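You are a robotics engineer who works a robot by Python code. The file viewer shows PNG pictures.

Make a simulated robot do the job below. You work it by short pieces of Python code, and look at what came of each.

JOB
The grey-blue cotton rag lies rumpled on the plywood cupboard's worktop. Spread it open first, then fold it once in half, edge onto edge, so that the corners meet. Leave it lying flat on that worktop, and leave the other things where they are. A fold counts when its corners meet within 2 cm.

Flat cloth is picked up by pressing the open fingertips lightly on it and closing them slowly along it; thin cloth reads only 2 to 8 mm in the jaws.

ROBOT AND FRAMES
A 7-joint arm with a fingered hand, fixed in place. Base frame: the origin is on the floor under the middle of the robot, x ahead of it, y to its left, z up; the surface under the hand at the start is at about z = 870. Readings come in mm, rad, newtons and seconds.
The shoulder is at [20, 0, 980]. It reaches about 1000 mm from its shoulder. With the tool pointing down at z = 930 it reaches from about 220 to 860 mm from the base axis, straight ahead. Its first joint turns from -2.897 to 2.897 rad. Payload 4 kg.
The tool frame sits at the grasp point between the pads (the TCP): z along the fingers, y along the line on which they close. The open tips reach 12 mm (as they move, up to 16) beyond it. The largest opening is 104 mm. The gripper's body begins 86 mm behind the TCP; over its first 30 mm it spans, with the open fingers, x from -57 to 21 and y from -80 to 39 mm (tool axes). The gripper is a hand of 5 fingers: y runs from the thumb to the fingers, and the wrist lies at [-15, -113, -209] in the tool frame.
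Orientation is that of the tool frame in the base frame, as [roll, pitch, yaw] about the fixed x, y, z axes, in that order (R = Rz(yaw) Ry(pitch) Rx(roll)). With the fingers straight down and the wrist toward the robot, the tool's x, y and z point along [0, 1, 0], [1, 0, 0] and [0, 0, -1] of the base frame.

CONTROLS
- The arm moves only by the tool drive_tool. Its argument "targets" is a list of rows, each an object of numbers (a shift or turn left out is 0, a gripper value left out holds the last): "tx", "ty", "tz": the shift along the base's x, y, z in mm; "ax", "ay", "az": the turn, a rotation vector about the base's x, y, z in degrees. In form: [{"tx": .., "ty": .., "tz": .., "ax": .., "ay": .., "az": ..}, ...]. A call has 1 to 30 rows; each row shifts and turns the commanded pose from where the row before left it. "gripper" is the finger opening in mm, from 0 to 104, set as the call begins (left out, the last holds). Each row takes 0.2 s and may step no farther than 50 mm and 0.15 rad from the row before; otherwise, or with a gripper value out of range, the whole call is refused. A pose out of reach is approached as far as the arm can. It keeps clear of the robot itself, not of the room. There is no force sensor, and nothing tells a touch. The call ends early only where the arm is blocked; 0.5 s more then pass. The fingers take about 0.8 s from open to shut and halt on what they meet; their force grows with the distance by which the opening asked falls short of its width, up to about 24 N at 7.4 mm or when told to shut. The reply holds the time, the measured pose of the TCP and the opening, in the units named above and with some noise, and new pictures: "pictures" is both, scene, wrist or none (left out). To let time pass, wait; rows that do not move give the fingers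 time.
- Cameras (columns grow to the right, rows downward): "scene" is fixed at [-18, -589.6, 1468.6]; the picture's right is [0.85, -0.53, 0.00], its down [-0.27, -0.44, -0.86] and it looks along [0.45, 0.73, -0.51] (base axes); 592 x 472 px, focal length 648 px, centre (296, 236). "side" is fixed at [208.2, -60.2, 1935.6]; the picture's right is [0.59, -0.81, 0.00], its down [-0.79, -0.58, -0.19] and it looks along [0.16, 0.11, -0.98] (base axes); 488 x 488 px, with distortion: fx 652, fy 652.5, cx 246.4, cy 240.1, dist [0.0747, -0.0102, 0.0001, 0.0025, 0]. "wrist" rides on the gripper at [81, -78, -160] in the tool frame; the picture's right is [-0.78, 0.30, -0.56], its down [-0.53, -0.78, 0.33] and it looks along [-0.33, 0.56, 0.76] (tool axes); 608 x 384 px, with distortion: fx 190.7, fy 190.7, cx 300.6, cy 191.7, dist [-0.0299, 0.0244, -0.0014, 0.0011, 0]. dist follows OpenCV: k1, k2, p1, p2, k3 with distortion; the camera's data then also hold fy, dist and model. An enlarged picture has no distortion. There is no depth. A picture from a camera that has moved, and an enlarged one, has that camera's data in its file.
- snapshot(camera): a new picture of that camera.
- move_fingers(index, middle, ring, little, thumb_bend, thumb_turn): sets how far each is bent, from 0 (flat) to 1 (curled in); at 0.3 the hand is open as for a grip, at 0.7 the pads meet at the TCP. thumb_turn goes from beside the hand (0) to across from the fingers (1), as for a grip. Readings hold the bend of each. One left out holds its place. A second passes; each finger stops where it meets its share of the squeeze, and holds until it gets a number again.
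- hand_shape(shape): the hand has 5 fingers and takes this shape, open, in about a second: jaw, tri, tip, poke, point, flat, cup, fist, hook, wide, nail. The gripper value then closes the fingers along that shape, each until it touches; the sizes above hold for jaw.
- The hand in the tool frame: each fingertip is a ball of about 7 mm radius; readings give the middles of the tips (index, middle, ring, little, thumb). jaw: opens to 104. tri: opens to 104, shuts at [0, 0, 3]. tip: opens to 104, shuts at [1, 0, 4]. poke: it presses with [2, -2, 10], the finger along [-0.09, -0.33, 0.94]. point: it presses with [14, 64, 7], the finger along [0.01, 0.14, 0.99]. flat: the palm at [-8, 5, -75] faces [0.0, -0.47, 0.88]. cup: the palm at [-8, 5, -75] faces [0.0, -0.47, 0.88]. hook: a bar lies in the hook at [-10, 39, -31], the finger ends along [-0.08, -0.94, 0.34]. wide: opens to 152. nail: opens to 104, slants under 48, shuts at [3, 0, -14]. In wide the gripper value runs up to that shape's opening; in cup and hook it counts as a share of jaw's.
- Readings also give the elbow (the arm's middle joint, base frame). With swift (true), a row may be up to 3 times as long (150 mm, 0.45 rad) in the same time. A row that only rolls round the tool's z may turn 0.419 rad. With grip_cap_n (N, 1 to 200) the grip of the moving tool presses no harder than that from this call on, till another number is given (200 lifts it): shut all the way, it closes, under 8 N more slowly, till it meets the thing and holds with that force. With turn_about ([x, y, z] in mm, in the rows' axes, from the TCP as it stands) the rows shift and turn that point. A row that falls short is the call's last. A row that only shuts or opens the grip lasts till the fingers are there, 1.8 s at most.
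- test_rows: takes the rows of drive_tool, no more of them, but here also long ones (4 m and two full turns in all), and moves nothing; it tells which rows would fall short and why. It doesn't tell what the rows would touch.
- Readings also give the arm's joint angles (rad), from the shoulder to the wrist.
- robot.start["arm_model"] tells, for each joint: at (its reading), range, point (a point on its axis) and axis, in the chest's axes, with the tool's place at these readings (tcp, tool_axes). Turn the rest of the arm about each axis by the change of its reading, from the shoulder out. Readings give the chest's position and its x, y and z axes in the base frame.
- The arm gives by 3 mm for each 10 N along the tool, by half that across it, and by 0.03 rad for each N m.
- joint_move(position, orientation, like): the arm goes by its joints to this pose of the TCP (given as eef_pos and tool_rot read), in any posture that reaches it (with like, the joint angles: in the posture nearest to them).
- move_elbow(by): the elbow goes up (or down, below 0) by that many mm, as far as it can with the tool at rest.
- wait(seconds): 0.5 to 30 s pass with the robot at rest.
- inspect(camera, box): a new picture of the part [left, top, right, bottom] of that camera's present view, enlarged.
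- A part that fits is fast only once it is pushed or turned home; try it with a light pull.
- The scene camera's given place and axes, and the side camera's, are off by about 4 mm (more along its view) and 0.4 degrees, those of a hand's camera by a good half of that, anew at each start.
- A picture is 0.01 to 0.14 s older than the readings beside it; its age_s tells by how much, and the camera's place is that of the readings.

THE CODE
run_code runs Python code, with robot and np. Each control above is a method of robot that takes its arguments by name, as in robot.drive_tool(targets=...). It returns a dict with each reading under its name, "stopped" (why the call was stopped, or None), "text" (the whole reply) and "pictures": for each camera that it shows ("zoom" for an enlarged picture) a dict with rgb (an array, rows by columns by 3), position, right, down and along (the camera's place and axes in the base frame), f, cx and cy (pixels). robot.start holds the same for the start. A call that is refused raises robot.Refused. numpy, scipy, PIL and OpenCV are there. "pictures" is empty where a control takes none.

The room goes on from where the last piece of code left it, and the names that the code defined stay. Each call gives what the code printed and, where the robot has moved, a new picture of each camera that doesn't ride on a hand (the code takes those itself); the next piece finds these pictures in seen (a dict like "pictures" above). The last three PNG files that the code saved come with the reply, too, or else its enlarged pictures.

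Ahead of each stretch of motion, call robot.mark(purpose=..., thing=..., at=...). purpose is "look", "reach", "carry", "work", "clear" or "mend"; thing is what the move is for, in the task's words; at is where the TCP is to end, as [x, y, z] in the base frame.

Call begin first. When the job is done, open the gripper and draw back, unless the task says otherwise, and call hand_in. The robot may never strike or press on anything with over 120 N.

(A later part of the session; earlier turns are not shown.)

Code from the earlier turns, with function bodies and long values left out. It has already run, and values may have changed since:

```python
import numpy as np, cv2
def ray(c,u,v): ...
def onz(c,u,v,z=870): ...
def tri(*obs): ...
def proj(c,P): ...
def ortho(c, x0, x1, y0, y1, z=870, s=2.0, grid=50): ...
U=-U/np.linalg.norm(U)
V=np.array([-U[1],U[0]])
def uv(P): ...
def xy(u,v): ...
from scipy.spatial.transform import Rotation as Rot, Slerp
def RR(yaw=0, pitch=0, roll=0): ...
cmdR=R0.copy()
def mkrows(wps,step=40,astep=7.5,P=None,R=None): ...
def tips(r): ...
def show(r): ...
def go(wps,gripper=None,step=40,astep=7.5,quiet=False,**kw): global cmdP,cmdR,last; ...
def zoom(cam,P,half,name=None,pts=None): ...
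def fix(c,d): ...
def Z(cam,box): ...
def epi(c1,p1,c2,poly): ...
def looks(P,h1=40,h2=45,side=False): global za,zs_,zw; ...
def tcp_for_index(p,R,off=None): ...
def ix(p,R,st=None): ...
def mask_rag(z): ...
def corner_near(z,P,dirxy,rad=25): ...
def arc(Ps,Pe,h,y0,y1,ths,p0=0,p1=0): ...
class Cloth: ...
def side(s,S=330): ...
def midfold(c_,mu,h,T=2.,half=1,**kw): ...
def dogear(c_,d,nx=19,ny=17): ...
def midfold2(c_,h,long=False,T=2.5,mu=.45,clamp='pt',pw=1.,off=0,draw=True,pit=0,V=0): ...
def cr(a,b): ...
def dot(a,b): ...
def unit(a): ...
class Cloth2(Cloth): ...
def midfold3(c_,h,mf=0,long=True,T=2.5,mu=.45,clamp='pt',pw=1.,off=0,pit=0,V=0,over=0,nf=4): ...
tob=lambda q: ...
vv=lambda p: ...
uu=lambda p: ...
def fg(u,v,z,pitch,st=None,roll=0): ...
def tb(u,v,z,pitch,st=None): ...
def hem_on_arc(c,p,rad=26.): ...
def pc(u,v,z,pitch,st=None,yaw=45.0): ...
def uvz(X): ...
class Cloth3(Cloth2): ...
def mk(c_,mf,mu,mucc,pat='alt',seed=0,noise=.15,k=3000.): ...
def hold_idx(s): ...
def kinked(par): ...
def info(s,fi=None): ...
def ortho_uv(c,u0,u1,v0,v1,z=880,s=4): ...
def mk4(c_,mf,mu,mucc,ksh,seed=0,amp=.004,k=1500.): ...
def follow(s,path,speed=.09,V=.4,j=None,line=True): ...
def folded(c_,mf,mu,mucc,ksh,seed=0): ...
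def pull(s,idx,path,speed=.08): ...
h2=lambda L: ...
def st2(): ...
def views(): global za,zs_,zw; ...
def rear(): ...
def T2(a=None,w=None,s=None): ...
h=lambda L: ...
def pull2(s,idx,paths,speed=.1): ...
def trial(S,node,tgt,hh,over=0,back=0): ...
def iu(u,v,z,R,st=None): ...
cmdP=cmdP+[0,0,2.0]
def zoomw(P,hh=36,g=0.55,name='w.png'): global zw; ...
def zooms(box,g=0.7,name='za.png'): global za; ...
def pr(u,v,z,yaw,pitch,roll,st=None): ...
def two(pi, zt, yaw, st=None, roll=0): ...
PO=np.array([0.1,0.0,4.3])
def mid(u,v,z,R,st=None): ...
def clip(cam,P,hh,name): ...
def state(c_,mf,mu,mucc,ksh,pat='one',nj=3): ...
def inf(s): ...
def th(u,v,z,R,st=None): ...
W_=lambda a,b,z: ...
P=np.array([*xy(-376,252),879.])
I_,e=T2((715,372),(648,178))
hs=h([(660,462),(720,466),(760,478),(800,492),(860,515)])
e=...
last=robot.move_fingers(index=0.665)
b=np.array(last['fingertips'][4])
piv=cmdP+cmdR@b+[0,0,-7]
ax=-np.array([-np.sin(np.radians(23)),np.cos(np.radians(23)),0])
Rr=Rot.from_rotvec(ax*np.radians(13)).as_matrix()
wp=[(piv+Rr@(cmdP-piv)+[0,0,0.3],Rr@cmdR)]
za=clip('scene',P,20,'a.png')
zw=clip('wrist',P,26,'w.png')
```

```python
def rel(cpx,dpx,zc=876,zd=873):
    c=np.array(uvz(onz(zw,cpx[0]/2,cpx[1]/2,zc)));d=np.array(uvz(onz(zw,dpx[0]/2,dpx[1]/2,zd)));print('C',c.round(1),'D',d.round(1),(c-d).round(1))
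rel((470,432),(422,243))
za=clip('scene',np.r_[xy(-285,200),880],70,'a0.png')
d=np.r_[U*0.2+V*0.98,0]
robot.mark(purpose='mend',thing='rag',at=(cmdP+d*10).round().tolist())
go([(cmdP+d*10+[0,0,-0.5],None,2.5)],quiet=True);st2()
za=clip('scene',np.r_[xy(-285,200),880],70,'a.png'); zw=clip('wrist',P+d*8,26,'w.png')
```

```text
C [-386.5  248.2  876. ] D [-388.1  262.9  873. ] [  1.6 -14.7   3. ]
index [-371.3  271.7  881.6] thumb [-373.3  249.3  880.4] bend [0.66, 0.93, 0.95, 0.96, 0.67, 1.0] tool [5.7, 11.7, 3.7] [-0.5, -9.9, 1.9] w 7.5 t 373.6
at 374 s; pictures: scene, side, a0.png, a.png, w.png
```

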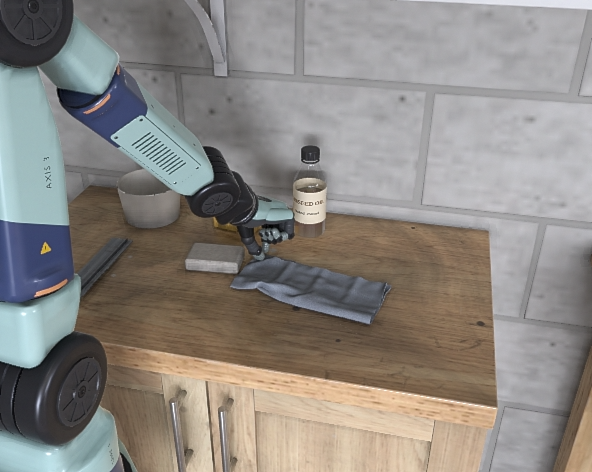

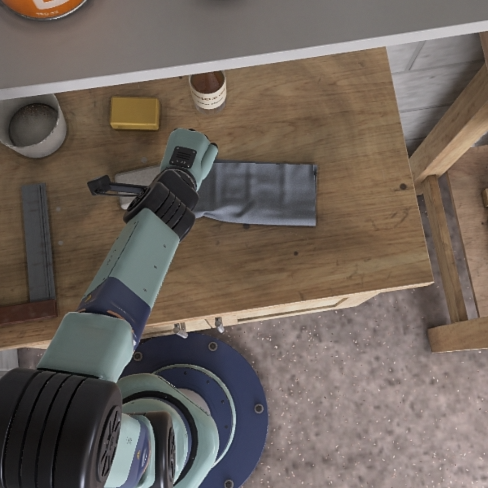

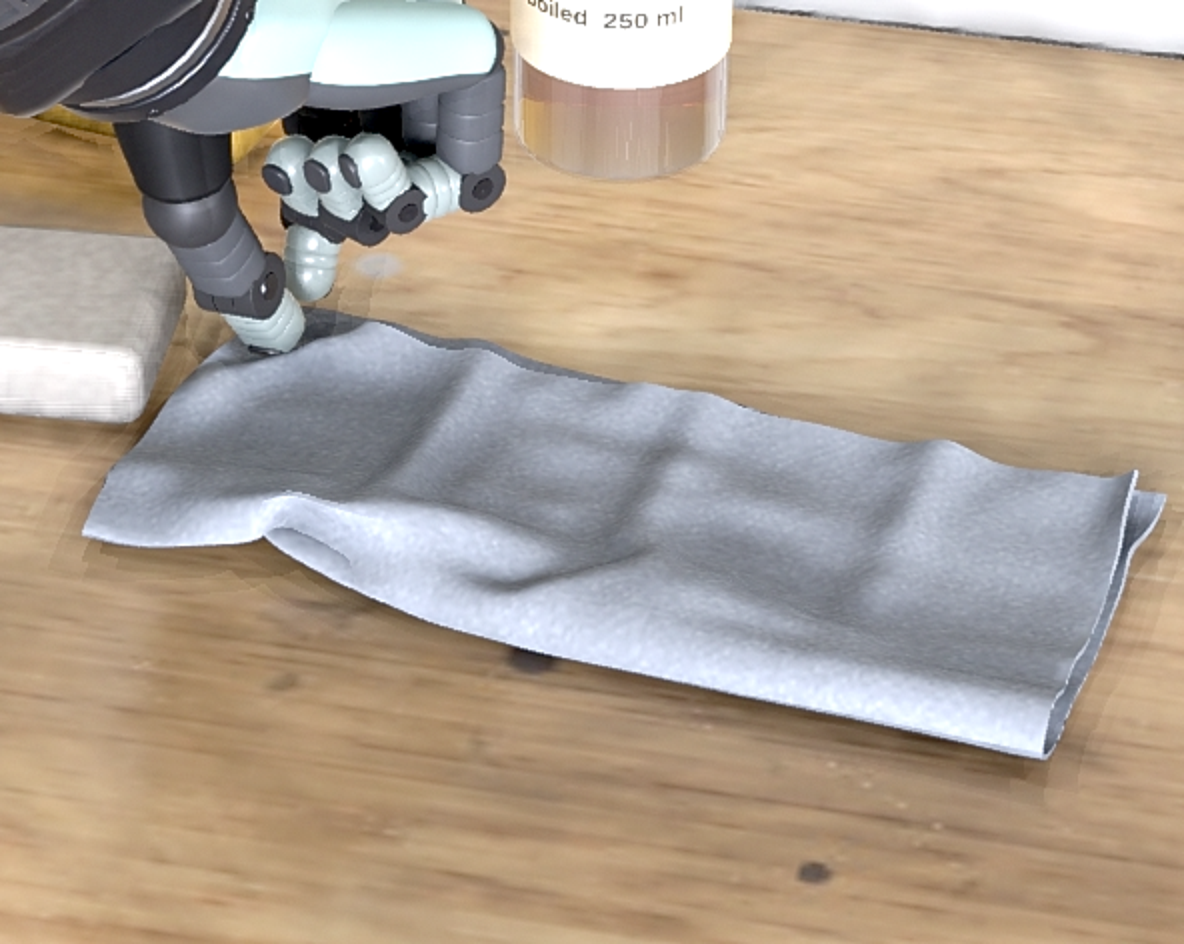

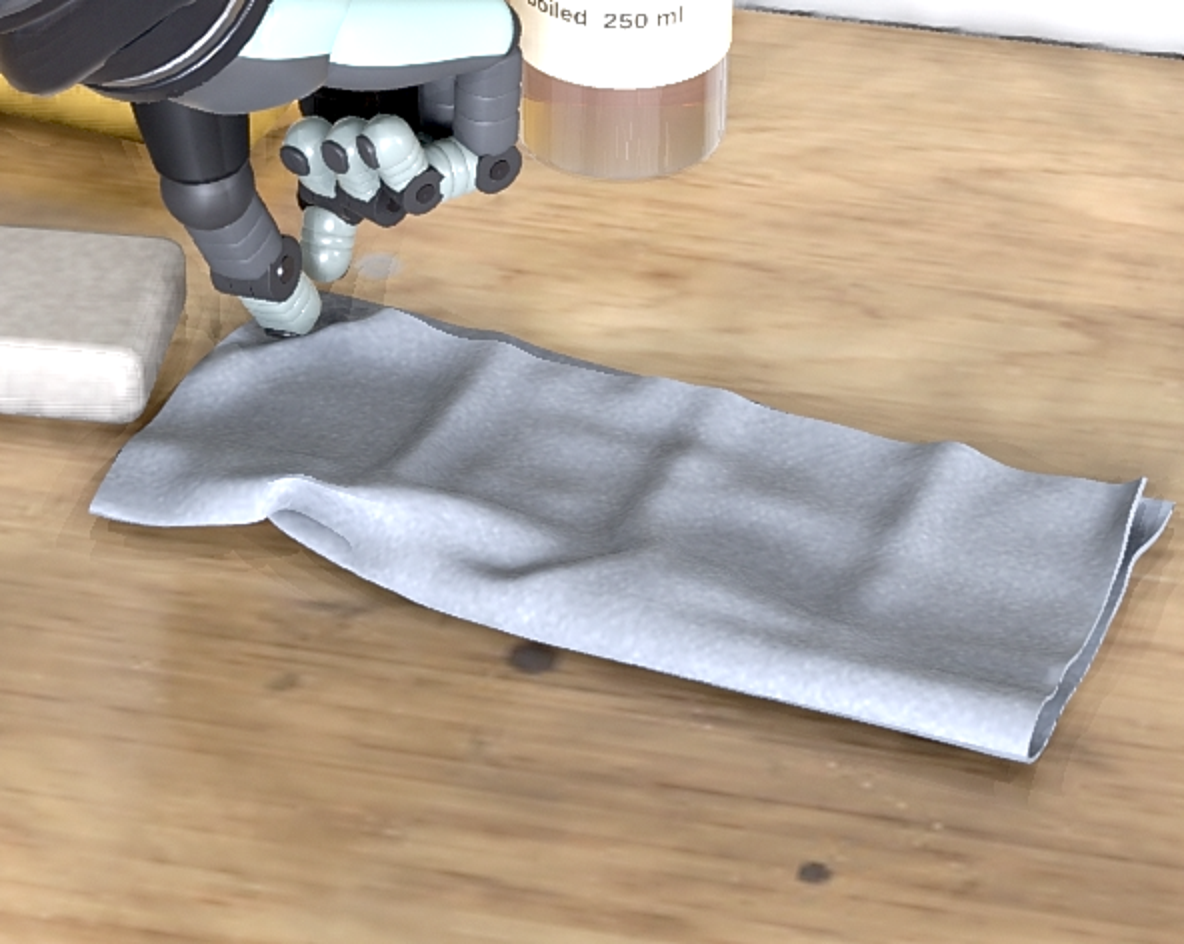

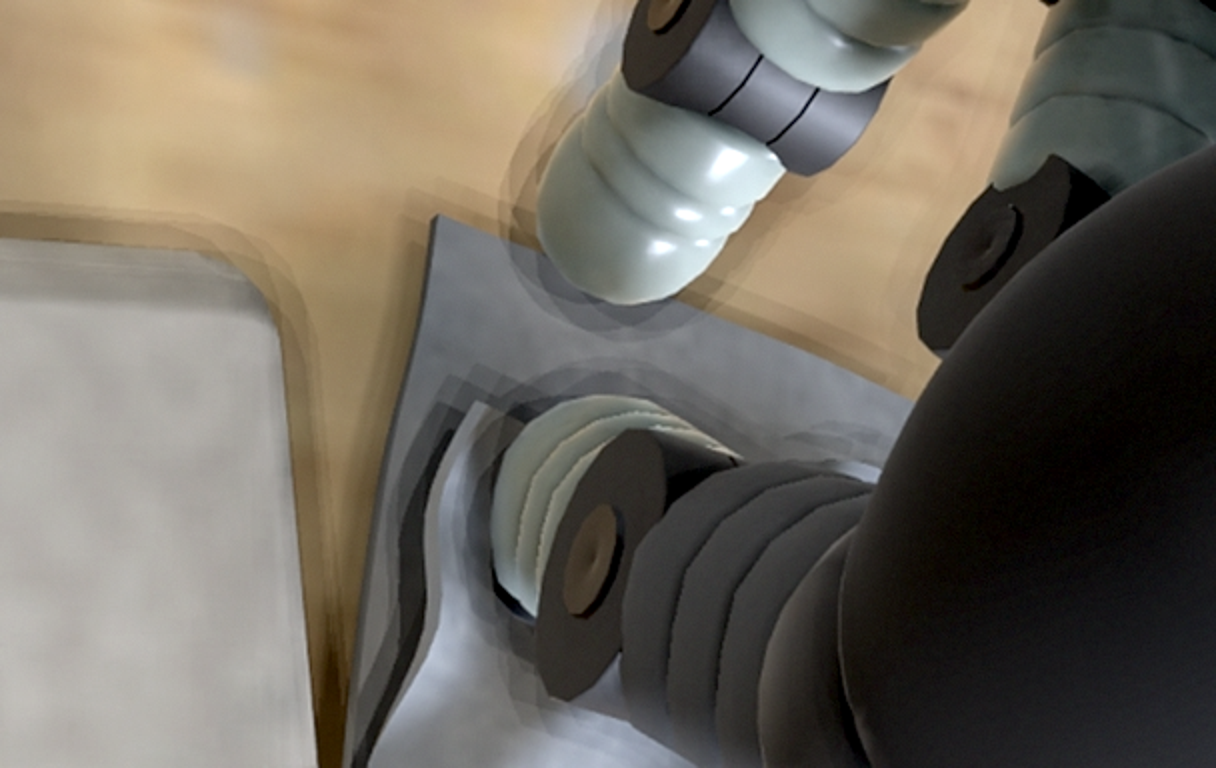

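```python
p0=cmdP.copy()
wp=[(p0+[0,0,9],None,4.5),pr(-370,255,908,36,0,0,12)]
robot.mark(purpose='clear',thing='rag',at=wp[-1][0].round().tolist())
go(wp,quiet=True,astep=6);st2()
P=np.array([*xy(-381,261),878.])
za=clip('scene',P,15,'a.png'); zw=clip('wrist',P,22,'w.png')
```

```text
index [-374.   268.3  908.7] thumb [-371.5  245.9  909.4] bend [0.66, 0.93, 0.95, 0.96, 0.67, 1.0] tool [5.7, 11.7, 3.7] [-0.1, -10.1, 3.0] w 7.9 t 375.0
at 375 s; pictures: scene, side, a.png, w.png
```

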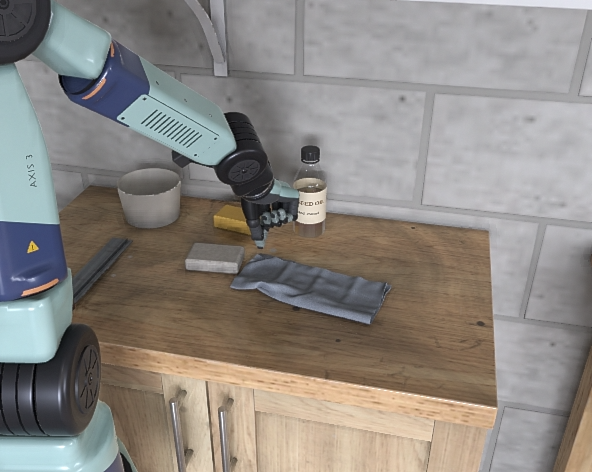

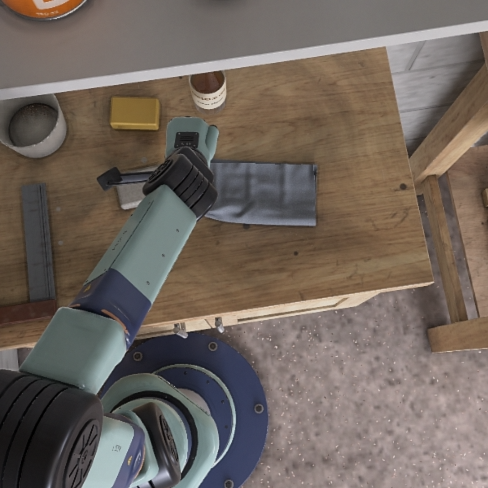

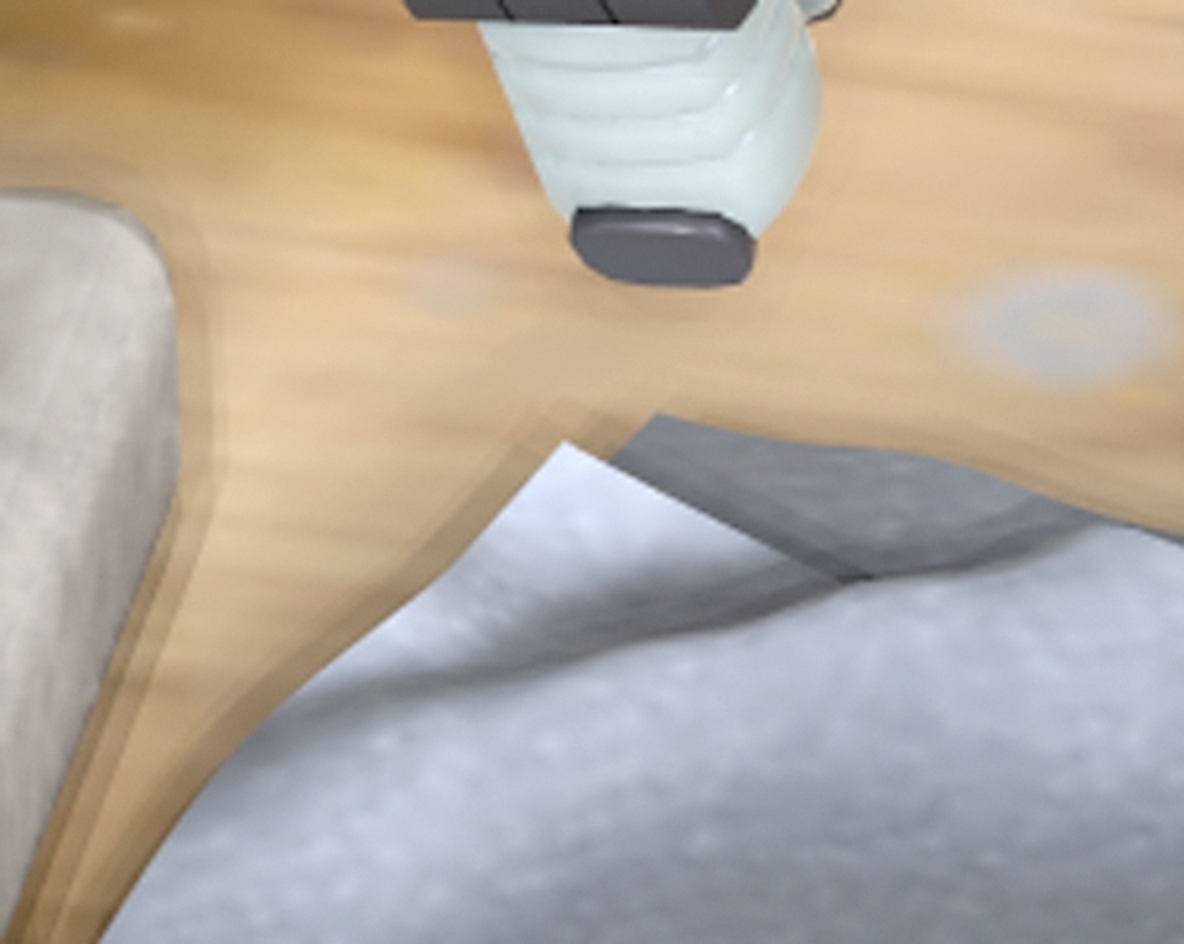

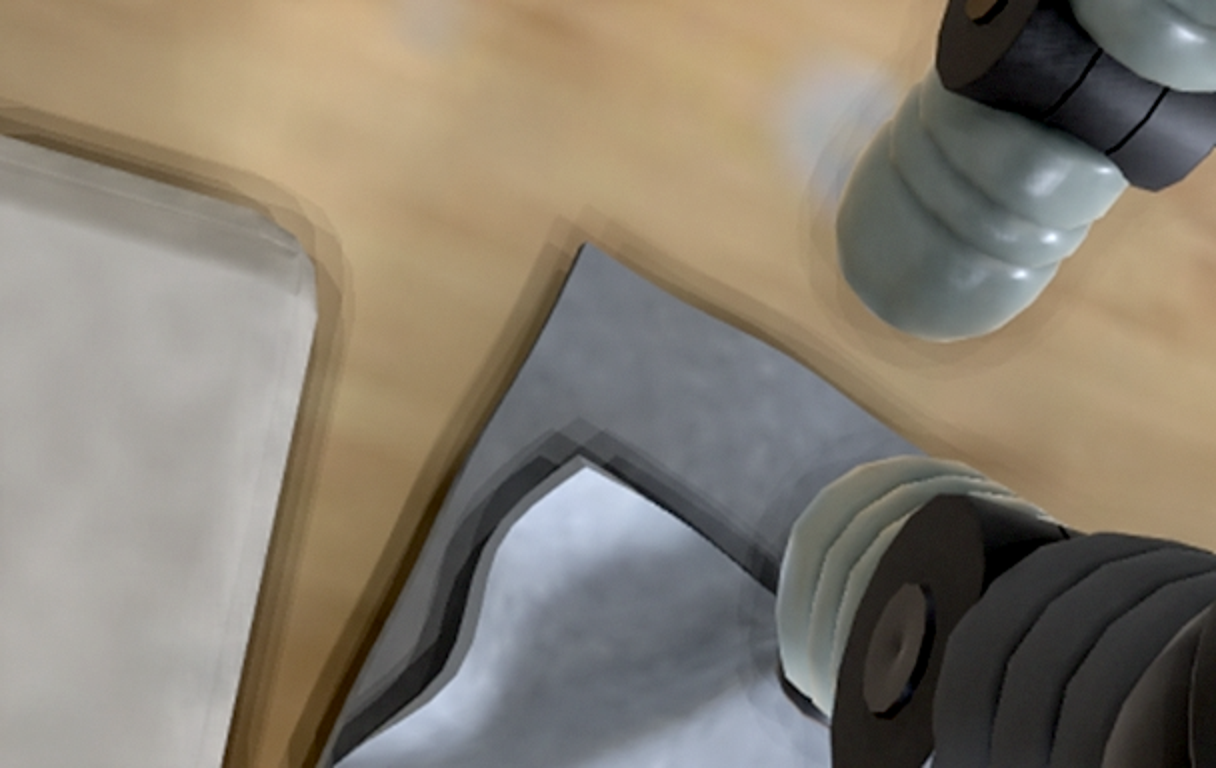

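```python
C2,e1=T2((565,440),(587,466));D2,e2=T2((657,413),(587,243));print(C2,e1,D2,e2,(C2-D2).round(1),np.linalg.norm(C2-D2))
hs=h([(657,413),(740,433),(820,445),(900,450),(960,463),(1040,495),(1110,522)])
for p in h([(660,287),(730,324),(790,355),(850,400),(920,452)]):
    X,e=epi(zw,p,za,hs);print('bottom hem',p,np.round(uvz(X),1),e)
za=clip('scene',np.r_[xy(-345,245),880],26,'a.png'); zw=clip('wrist',np.r_[xy(-355,235),880],40,'w.png')
```

```text
[-382.8  255.2  882.4] [1.4, 1.4] [-383.2  272.9  873.1] [1.4, 1.4] [  0.4 -17.7   9.3] 19.99849994374575
bottom hem (330.0, 143.5) [-379.9  269.6  876.4] [0.0, 0.0]
bottom hem (365.0, 162.0) [-374.1  269.2  876.2] [0.0, 0.0]
bottom hem (395.0, 177.5) [-369.5  268.6  876.7] [0.0, 0.0]
bottom hem (425.0, 200.0) [-364.9  266.7  878. ] [0.0, 0.0]
bottom hem (460.0, 226.0) [-358.5  265.4  877.6] [0.0, 0.0]
at 375 s; pictures: a.png, w.png
```

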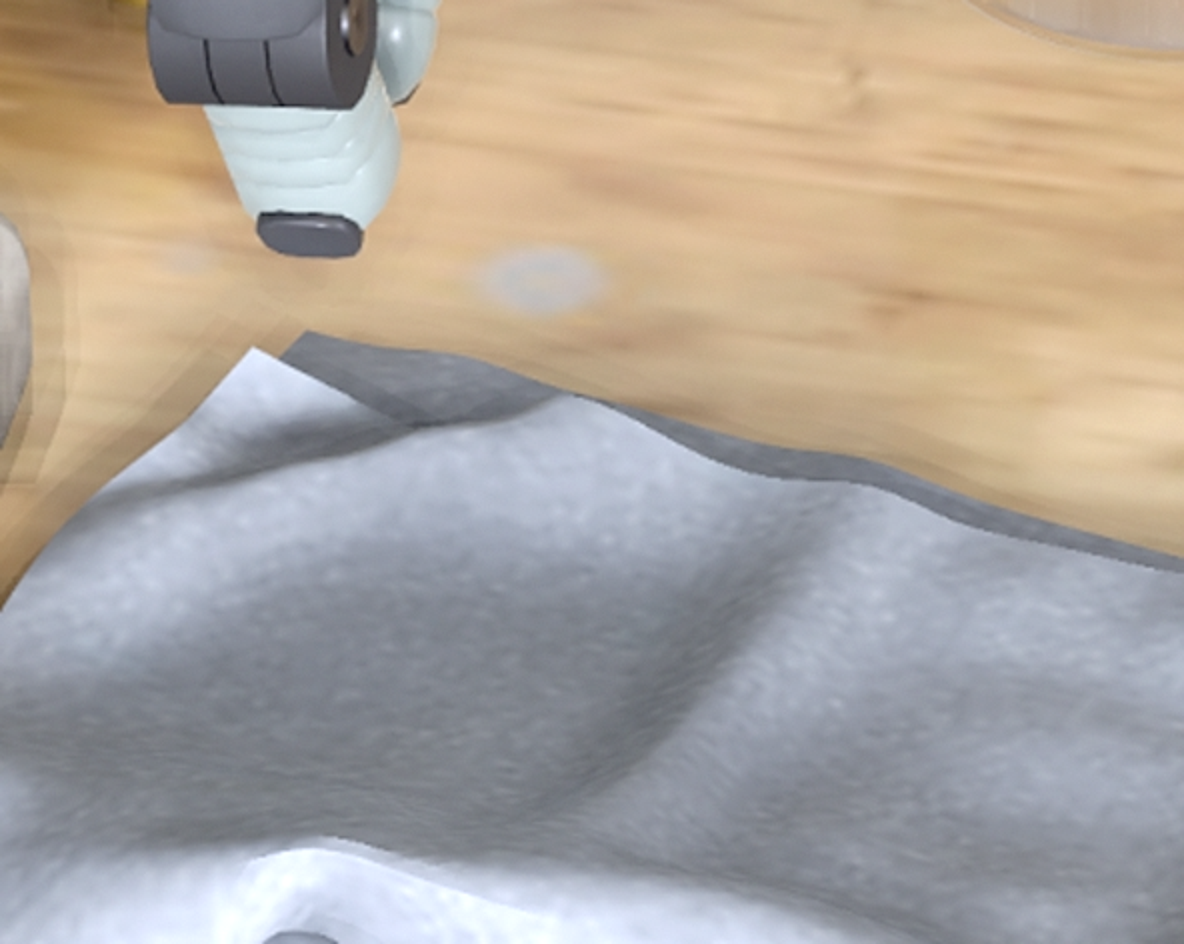

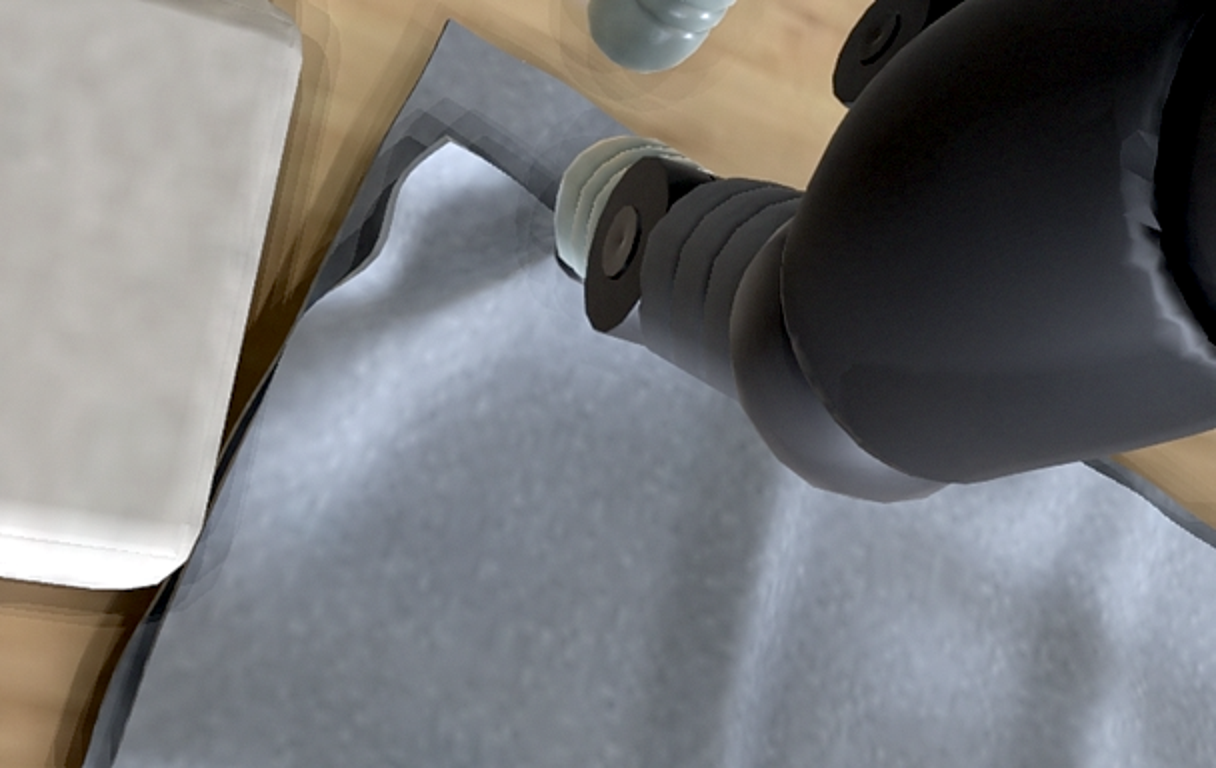

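```python
robot.mark(purpose='mend',thing='rag',at=np.r_[xy(-378,248),884].round().tolist())
last=robot.move_fingers(index=0.585);st2()
wp=[two((-382,267.5,893),893.5,42,16),two((-382,267.5,879.8),879.9,42,4.5)]
print([np.round(uvz(wp[-1][0]+wp[-1][1]@np.array(last['fingertips'][i])),1) for i in (0,4)])
go(wp,quiet=True);st2()
P=np.array([*xy(-379,251),881.])
za=clip('scene',P,20,'a.png'); zw=clip('wrist',P,28,'w.png')
```

```text
index [-373.   278.6  908.9] thumb [-371.7  245.1  909.3] bend [0.58, 0.93, 0.95, 0.96, 0.67, 1.0] tool [6.2, 21.8, 3.5] [0.1, -11.1, 3.0] w 18.2 t 376.2
[array([-382. ,  267.5,  879.8]), array([-377.3,  234.4,  879.9])]
index [-382.3  268.1  880.6] thumb [-377.5  235.   880.8] bend [0.58, 0.93, 0.95, 0.96, 0.67, 1.0] tool [6.2, 21.8, 3.5] [0.1, -11.1, 3.0] w 18.3 t 377.6
at 378 s; pictures: scene, side, a.png, w.png
```

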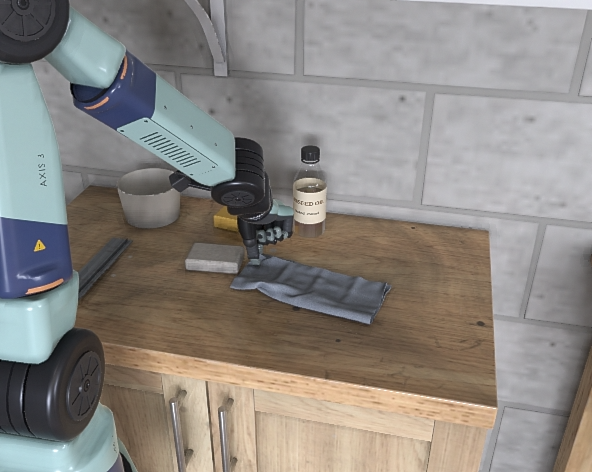

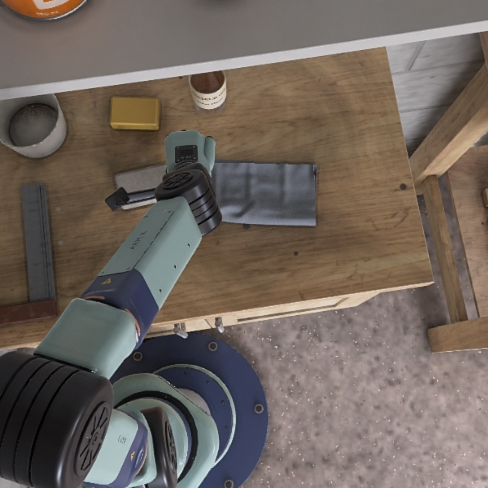

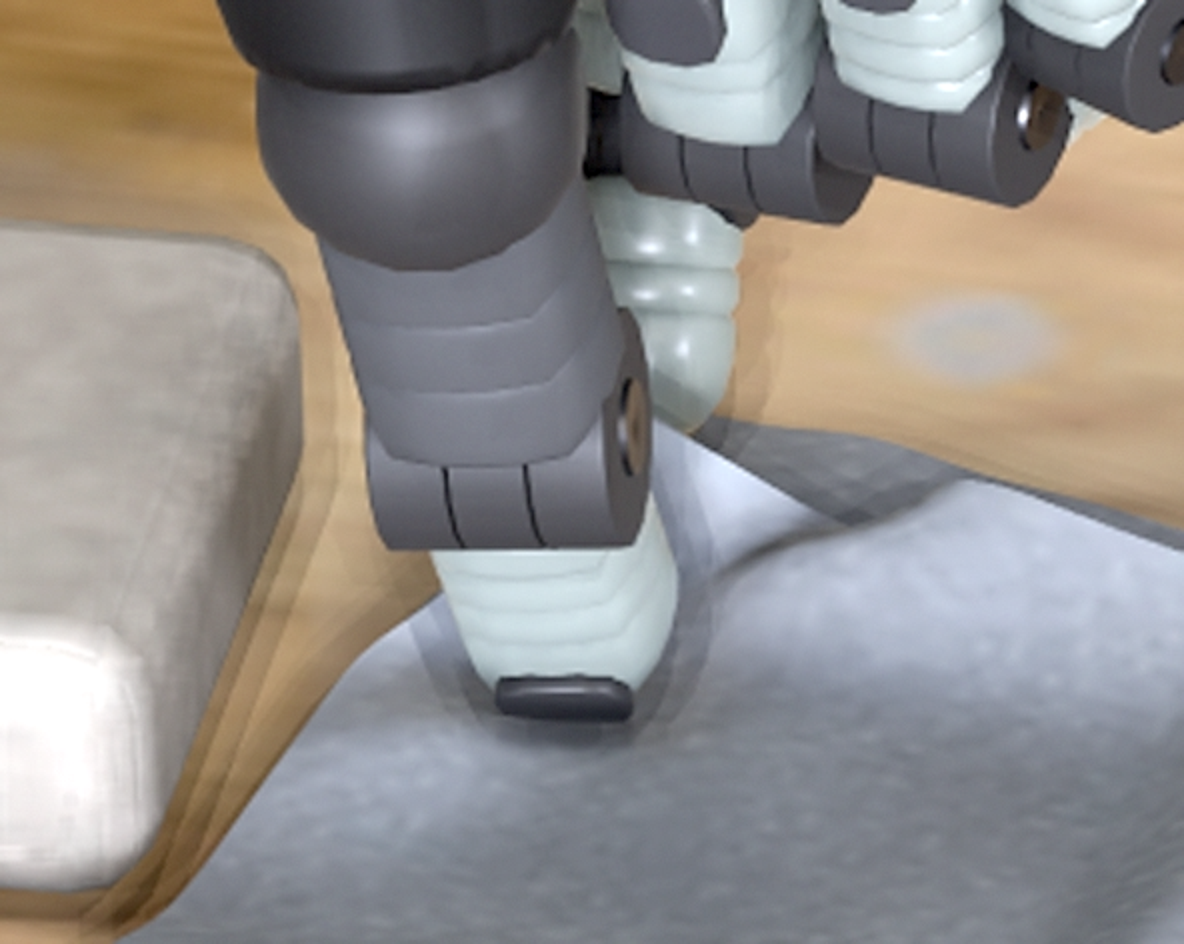

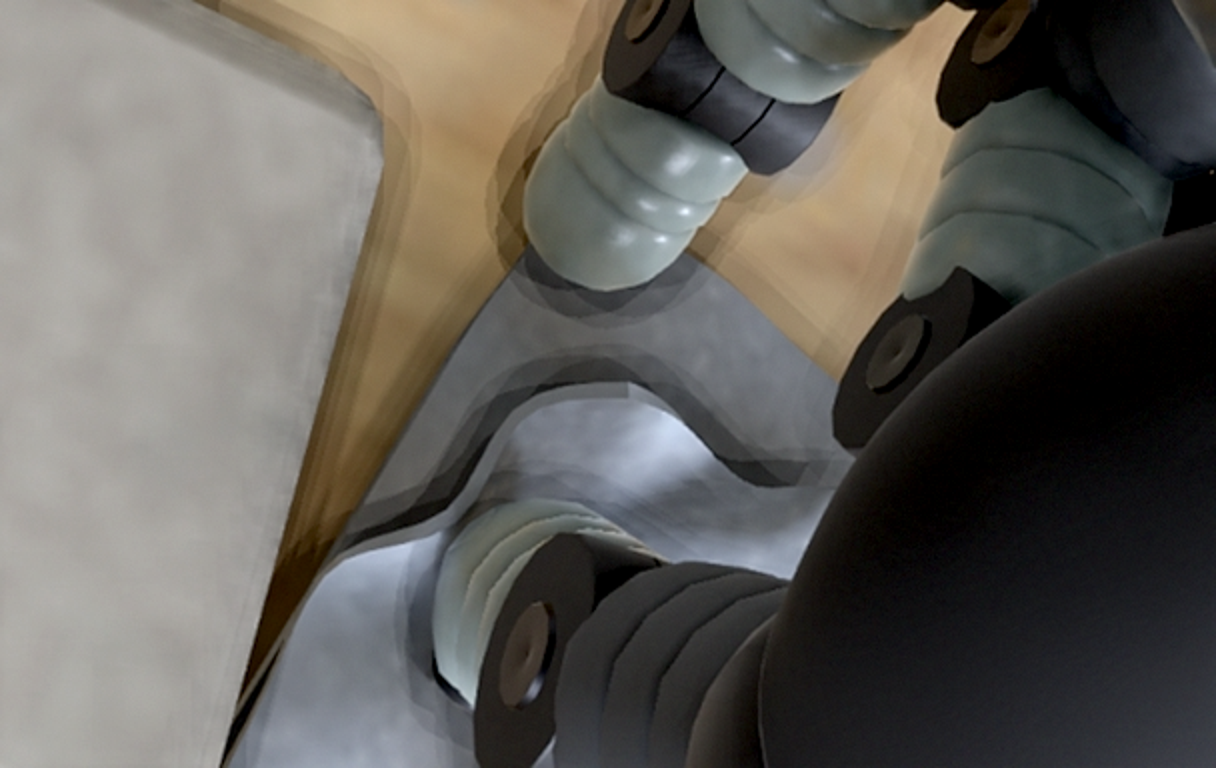

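```python
last=robot.move_fingers(index=0.69);st2()
za=clip('scene',P,20,'a.png'); zw=clip('wrist',P,28,'w.png')
```

```text
index [-383.3  257.8  879.3] thumb [-376.4  235.8  881.2] bend [0.66, 0.93, 0.95, 0.96, 0.67, 1.0] tool [6.8, 11.5, 4.7] [-0.9, -10.2, 2.6] w 8.1 t 378.9
at 379 s; pictures: scene, side, a.png, w.png
```

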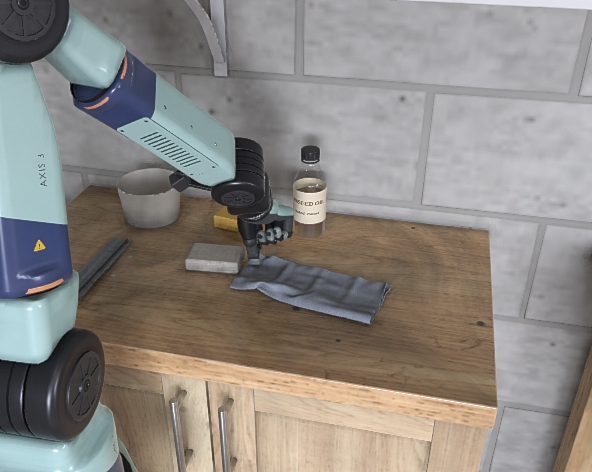

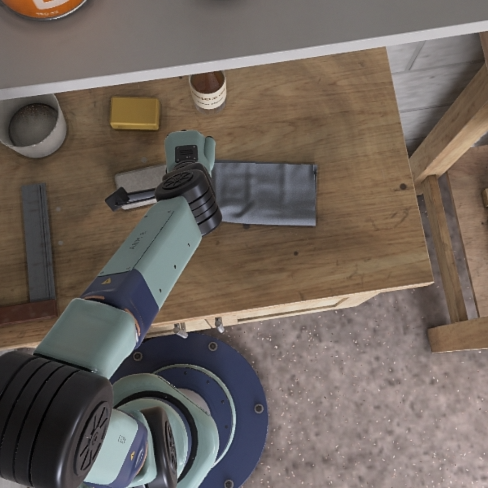

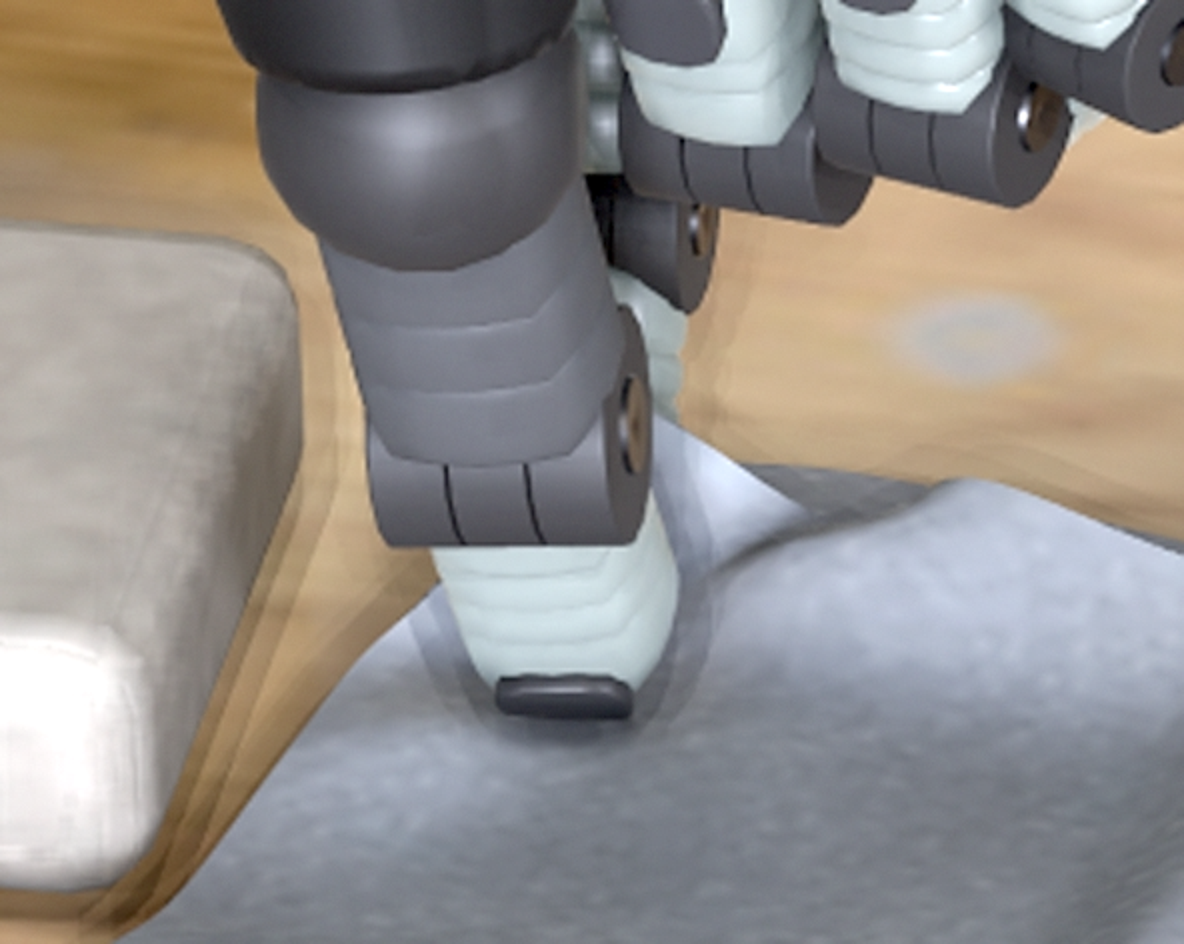

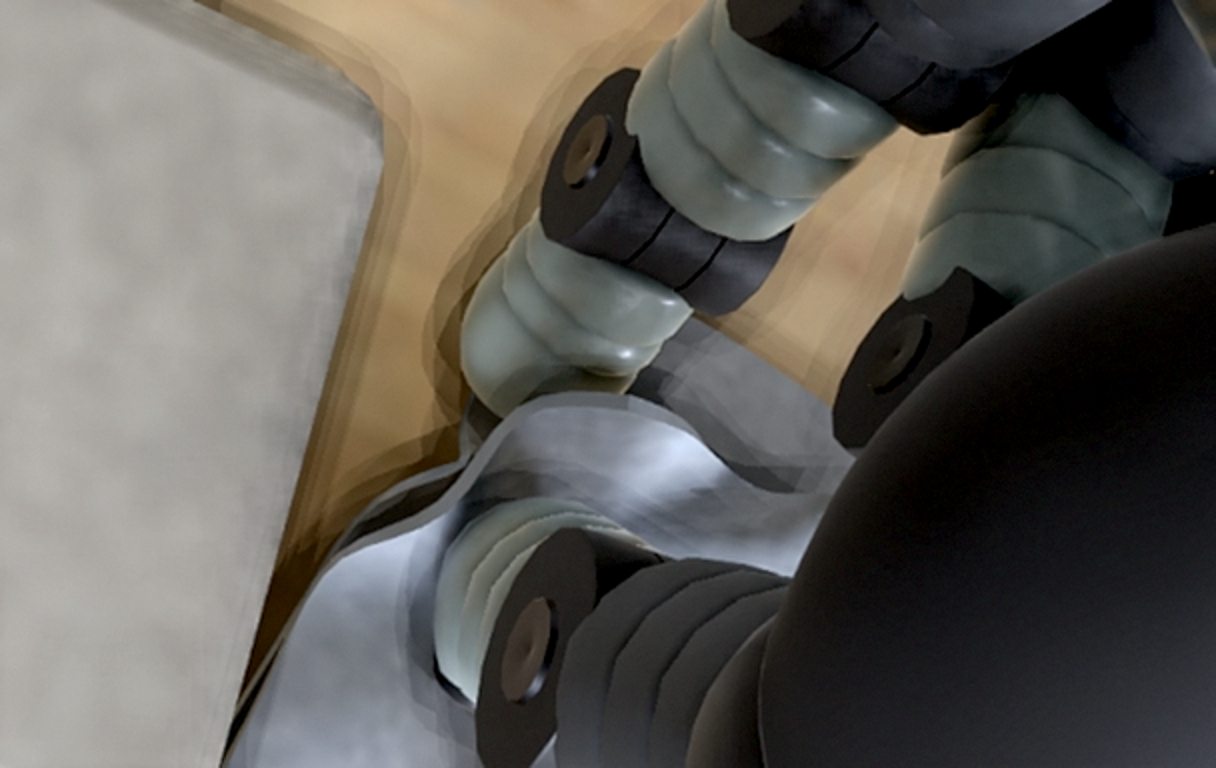

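```python
b=np.array(last['fingertips'][4]);Tc=cmdP+cmdR@b;R=RR(42,8)
go([(Tc+[0,0,0.8]-R@b,R)],astep=4,quiet=True);st2()
zw=clip('wrist',P,28,'w0.png')
last=robot.drive_tool(targets=[dict(tx=0)]*5,gripper=0,grip_cap_n=6);st2();print(np.round(uvz(cmdP+cmdR@PO),1))
za=clip('scene',P,20,'a.png'); zw=clip('wrist',P,28,'w.png')
```

```text
index [-382.5  254.7  883. ] thumb [-376.5  234.9  881.1] bend [0.68, 0.93, 0.95, 0.96, 0.67, 1.0] tool [6.9, 8.7, 4.0] [0.1, -10.9, 3.2] w 5.4 t 380.2
index [-376.2  250.9  882.5] thumb [-375.1  237.6  880.6] bend [0.69, 0.97, 0.99, 1.0, 0.7, 1.0] tool [0.4, 5.2, 4.2] [-1.3, -8.2, 4.2] w 0.0 t 381.8
[-376.8  245.6  880.8]
at 383 s; pictures: scene, side, w0.png, a.png, w.png
```

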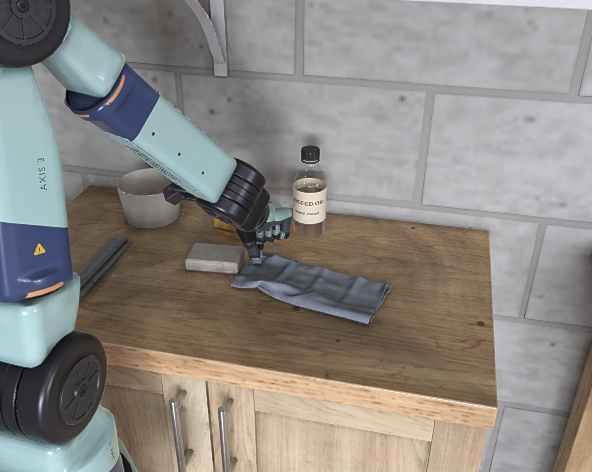

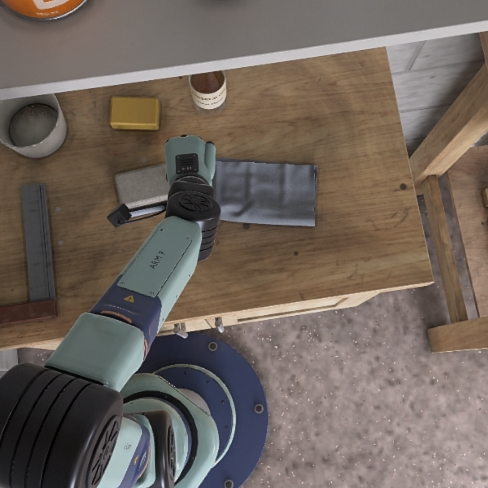

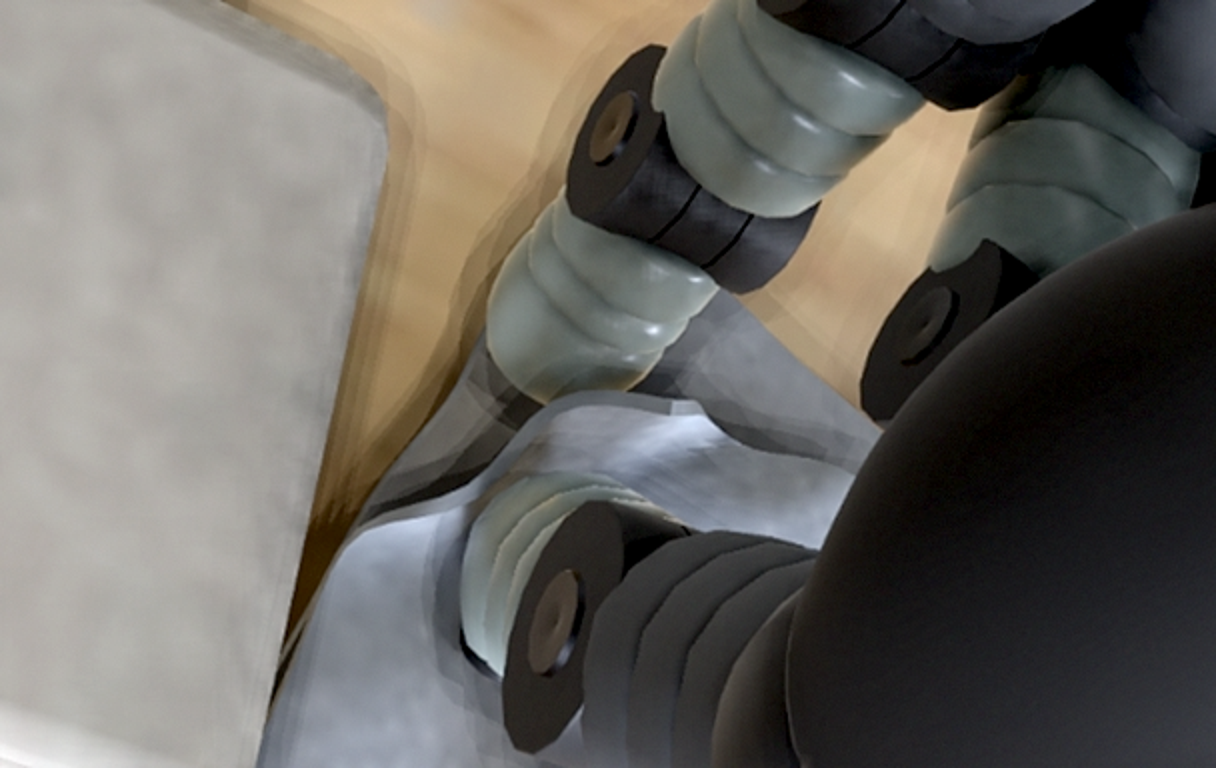

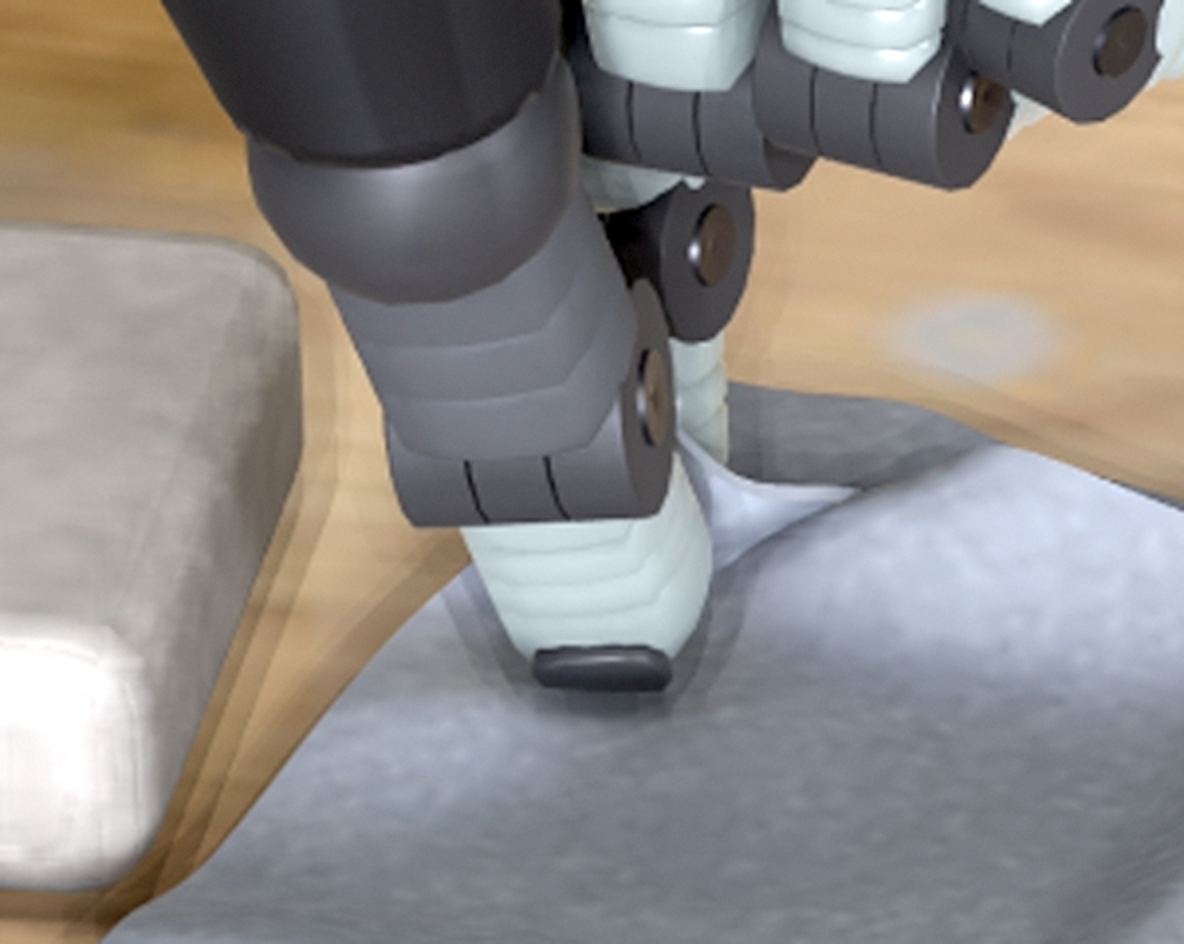

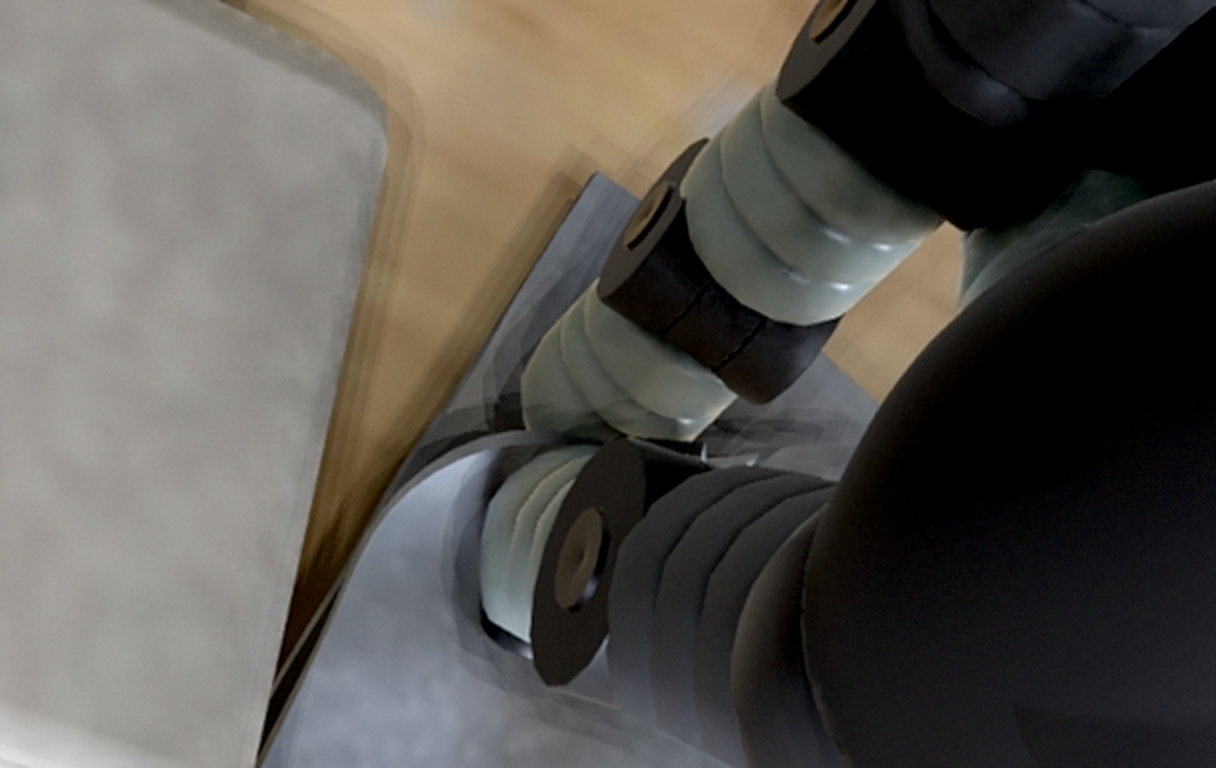

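```python
e_=np.array([0.117,0.993]);n_=np.array([0.993,-0.117]);B0=np.array([-375.4,252.])
def q(e,n,z,pitch=0,yaw=42,st=10,roll=0):
    p=B0+e*e_+n*n_;return pr(p[0],p[1],875+z,yaw,pitch,roll,st)
wp=[q(-9,1,18,2,st=6),q(-12,5,42,-8,st=10),q(-26,19,78,-12,st=12)]
rows,_,_=mkrows(wp,astep=5);print(len(rows),robot.test_rows(targets=rows)['text'][:30])
robot.mark(purpose='work',thing='rag',at=wp[-1][0].round().tolist())
go(wp,quiet=True,astep=5);st2();print(last['joint angles'])
za=clip('scene',np.r_[xy(-290,205),900],76,'a.png'); zw=clip('wrist',np.r_[xy(-370,215),895],84,'w.png')
```

```text
10 every row is in reach
fingerti
index [-358.5  229.3  950.9] thumb [-357.3  216.2  953.7] bend [0.69, 1.0, 1.0, 1.0, 0.7, 1.0] tool [0.4, 5.2, 4.2] [-1.3, -8.2, 4.2] w 0.0 t 389.8
[-0.976, 0.122, -0.658, 1.944, -2.777, -0.726, 2.515]
at 391 s; pictures: scene, side, a.png, w.png
```

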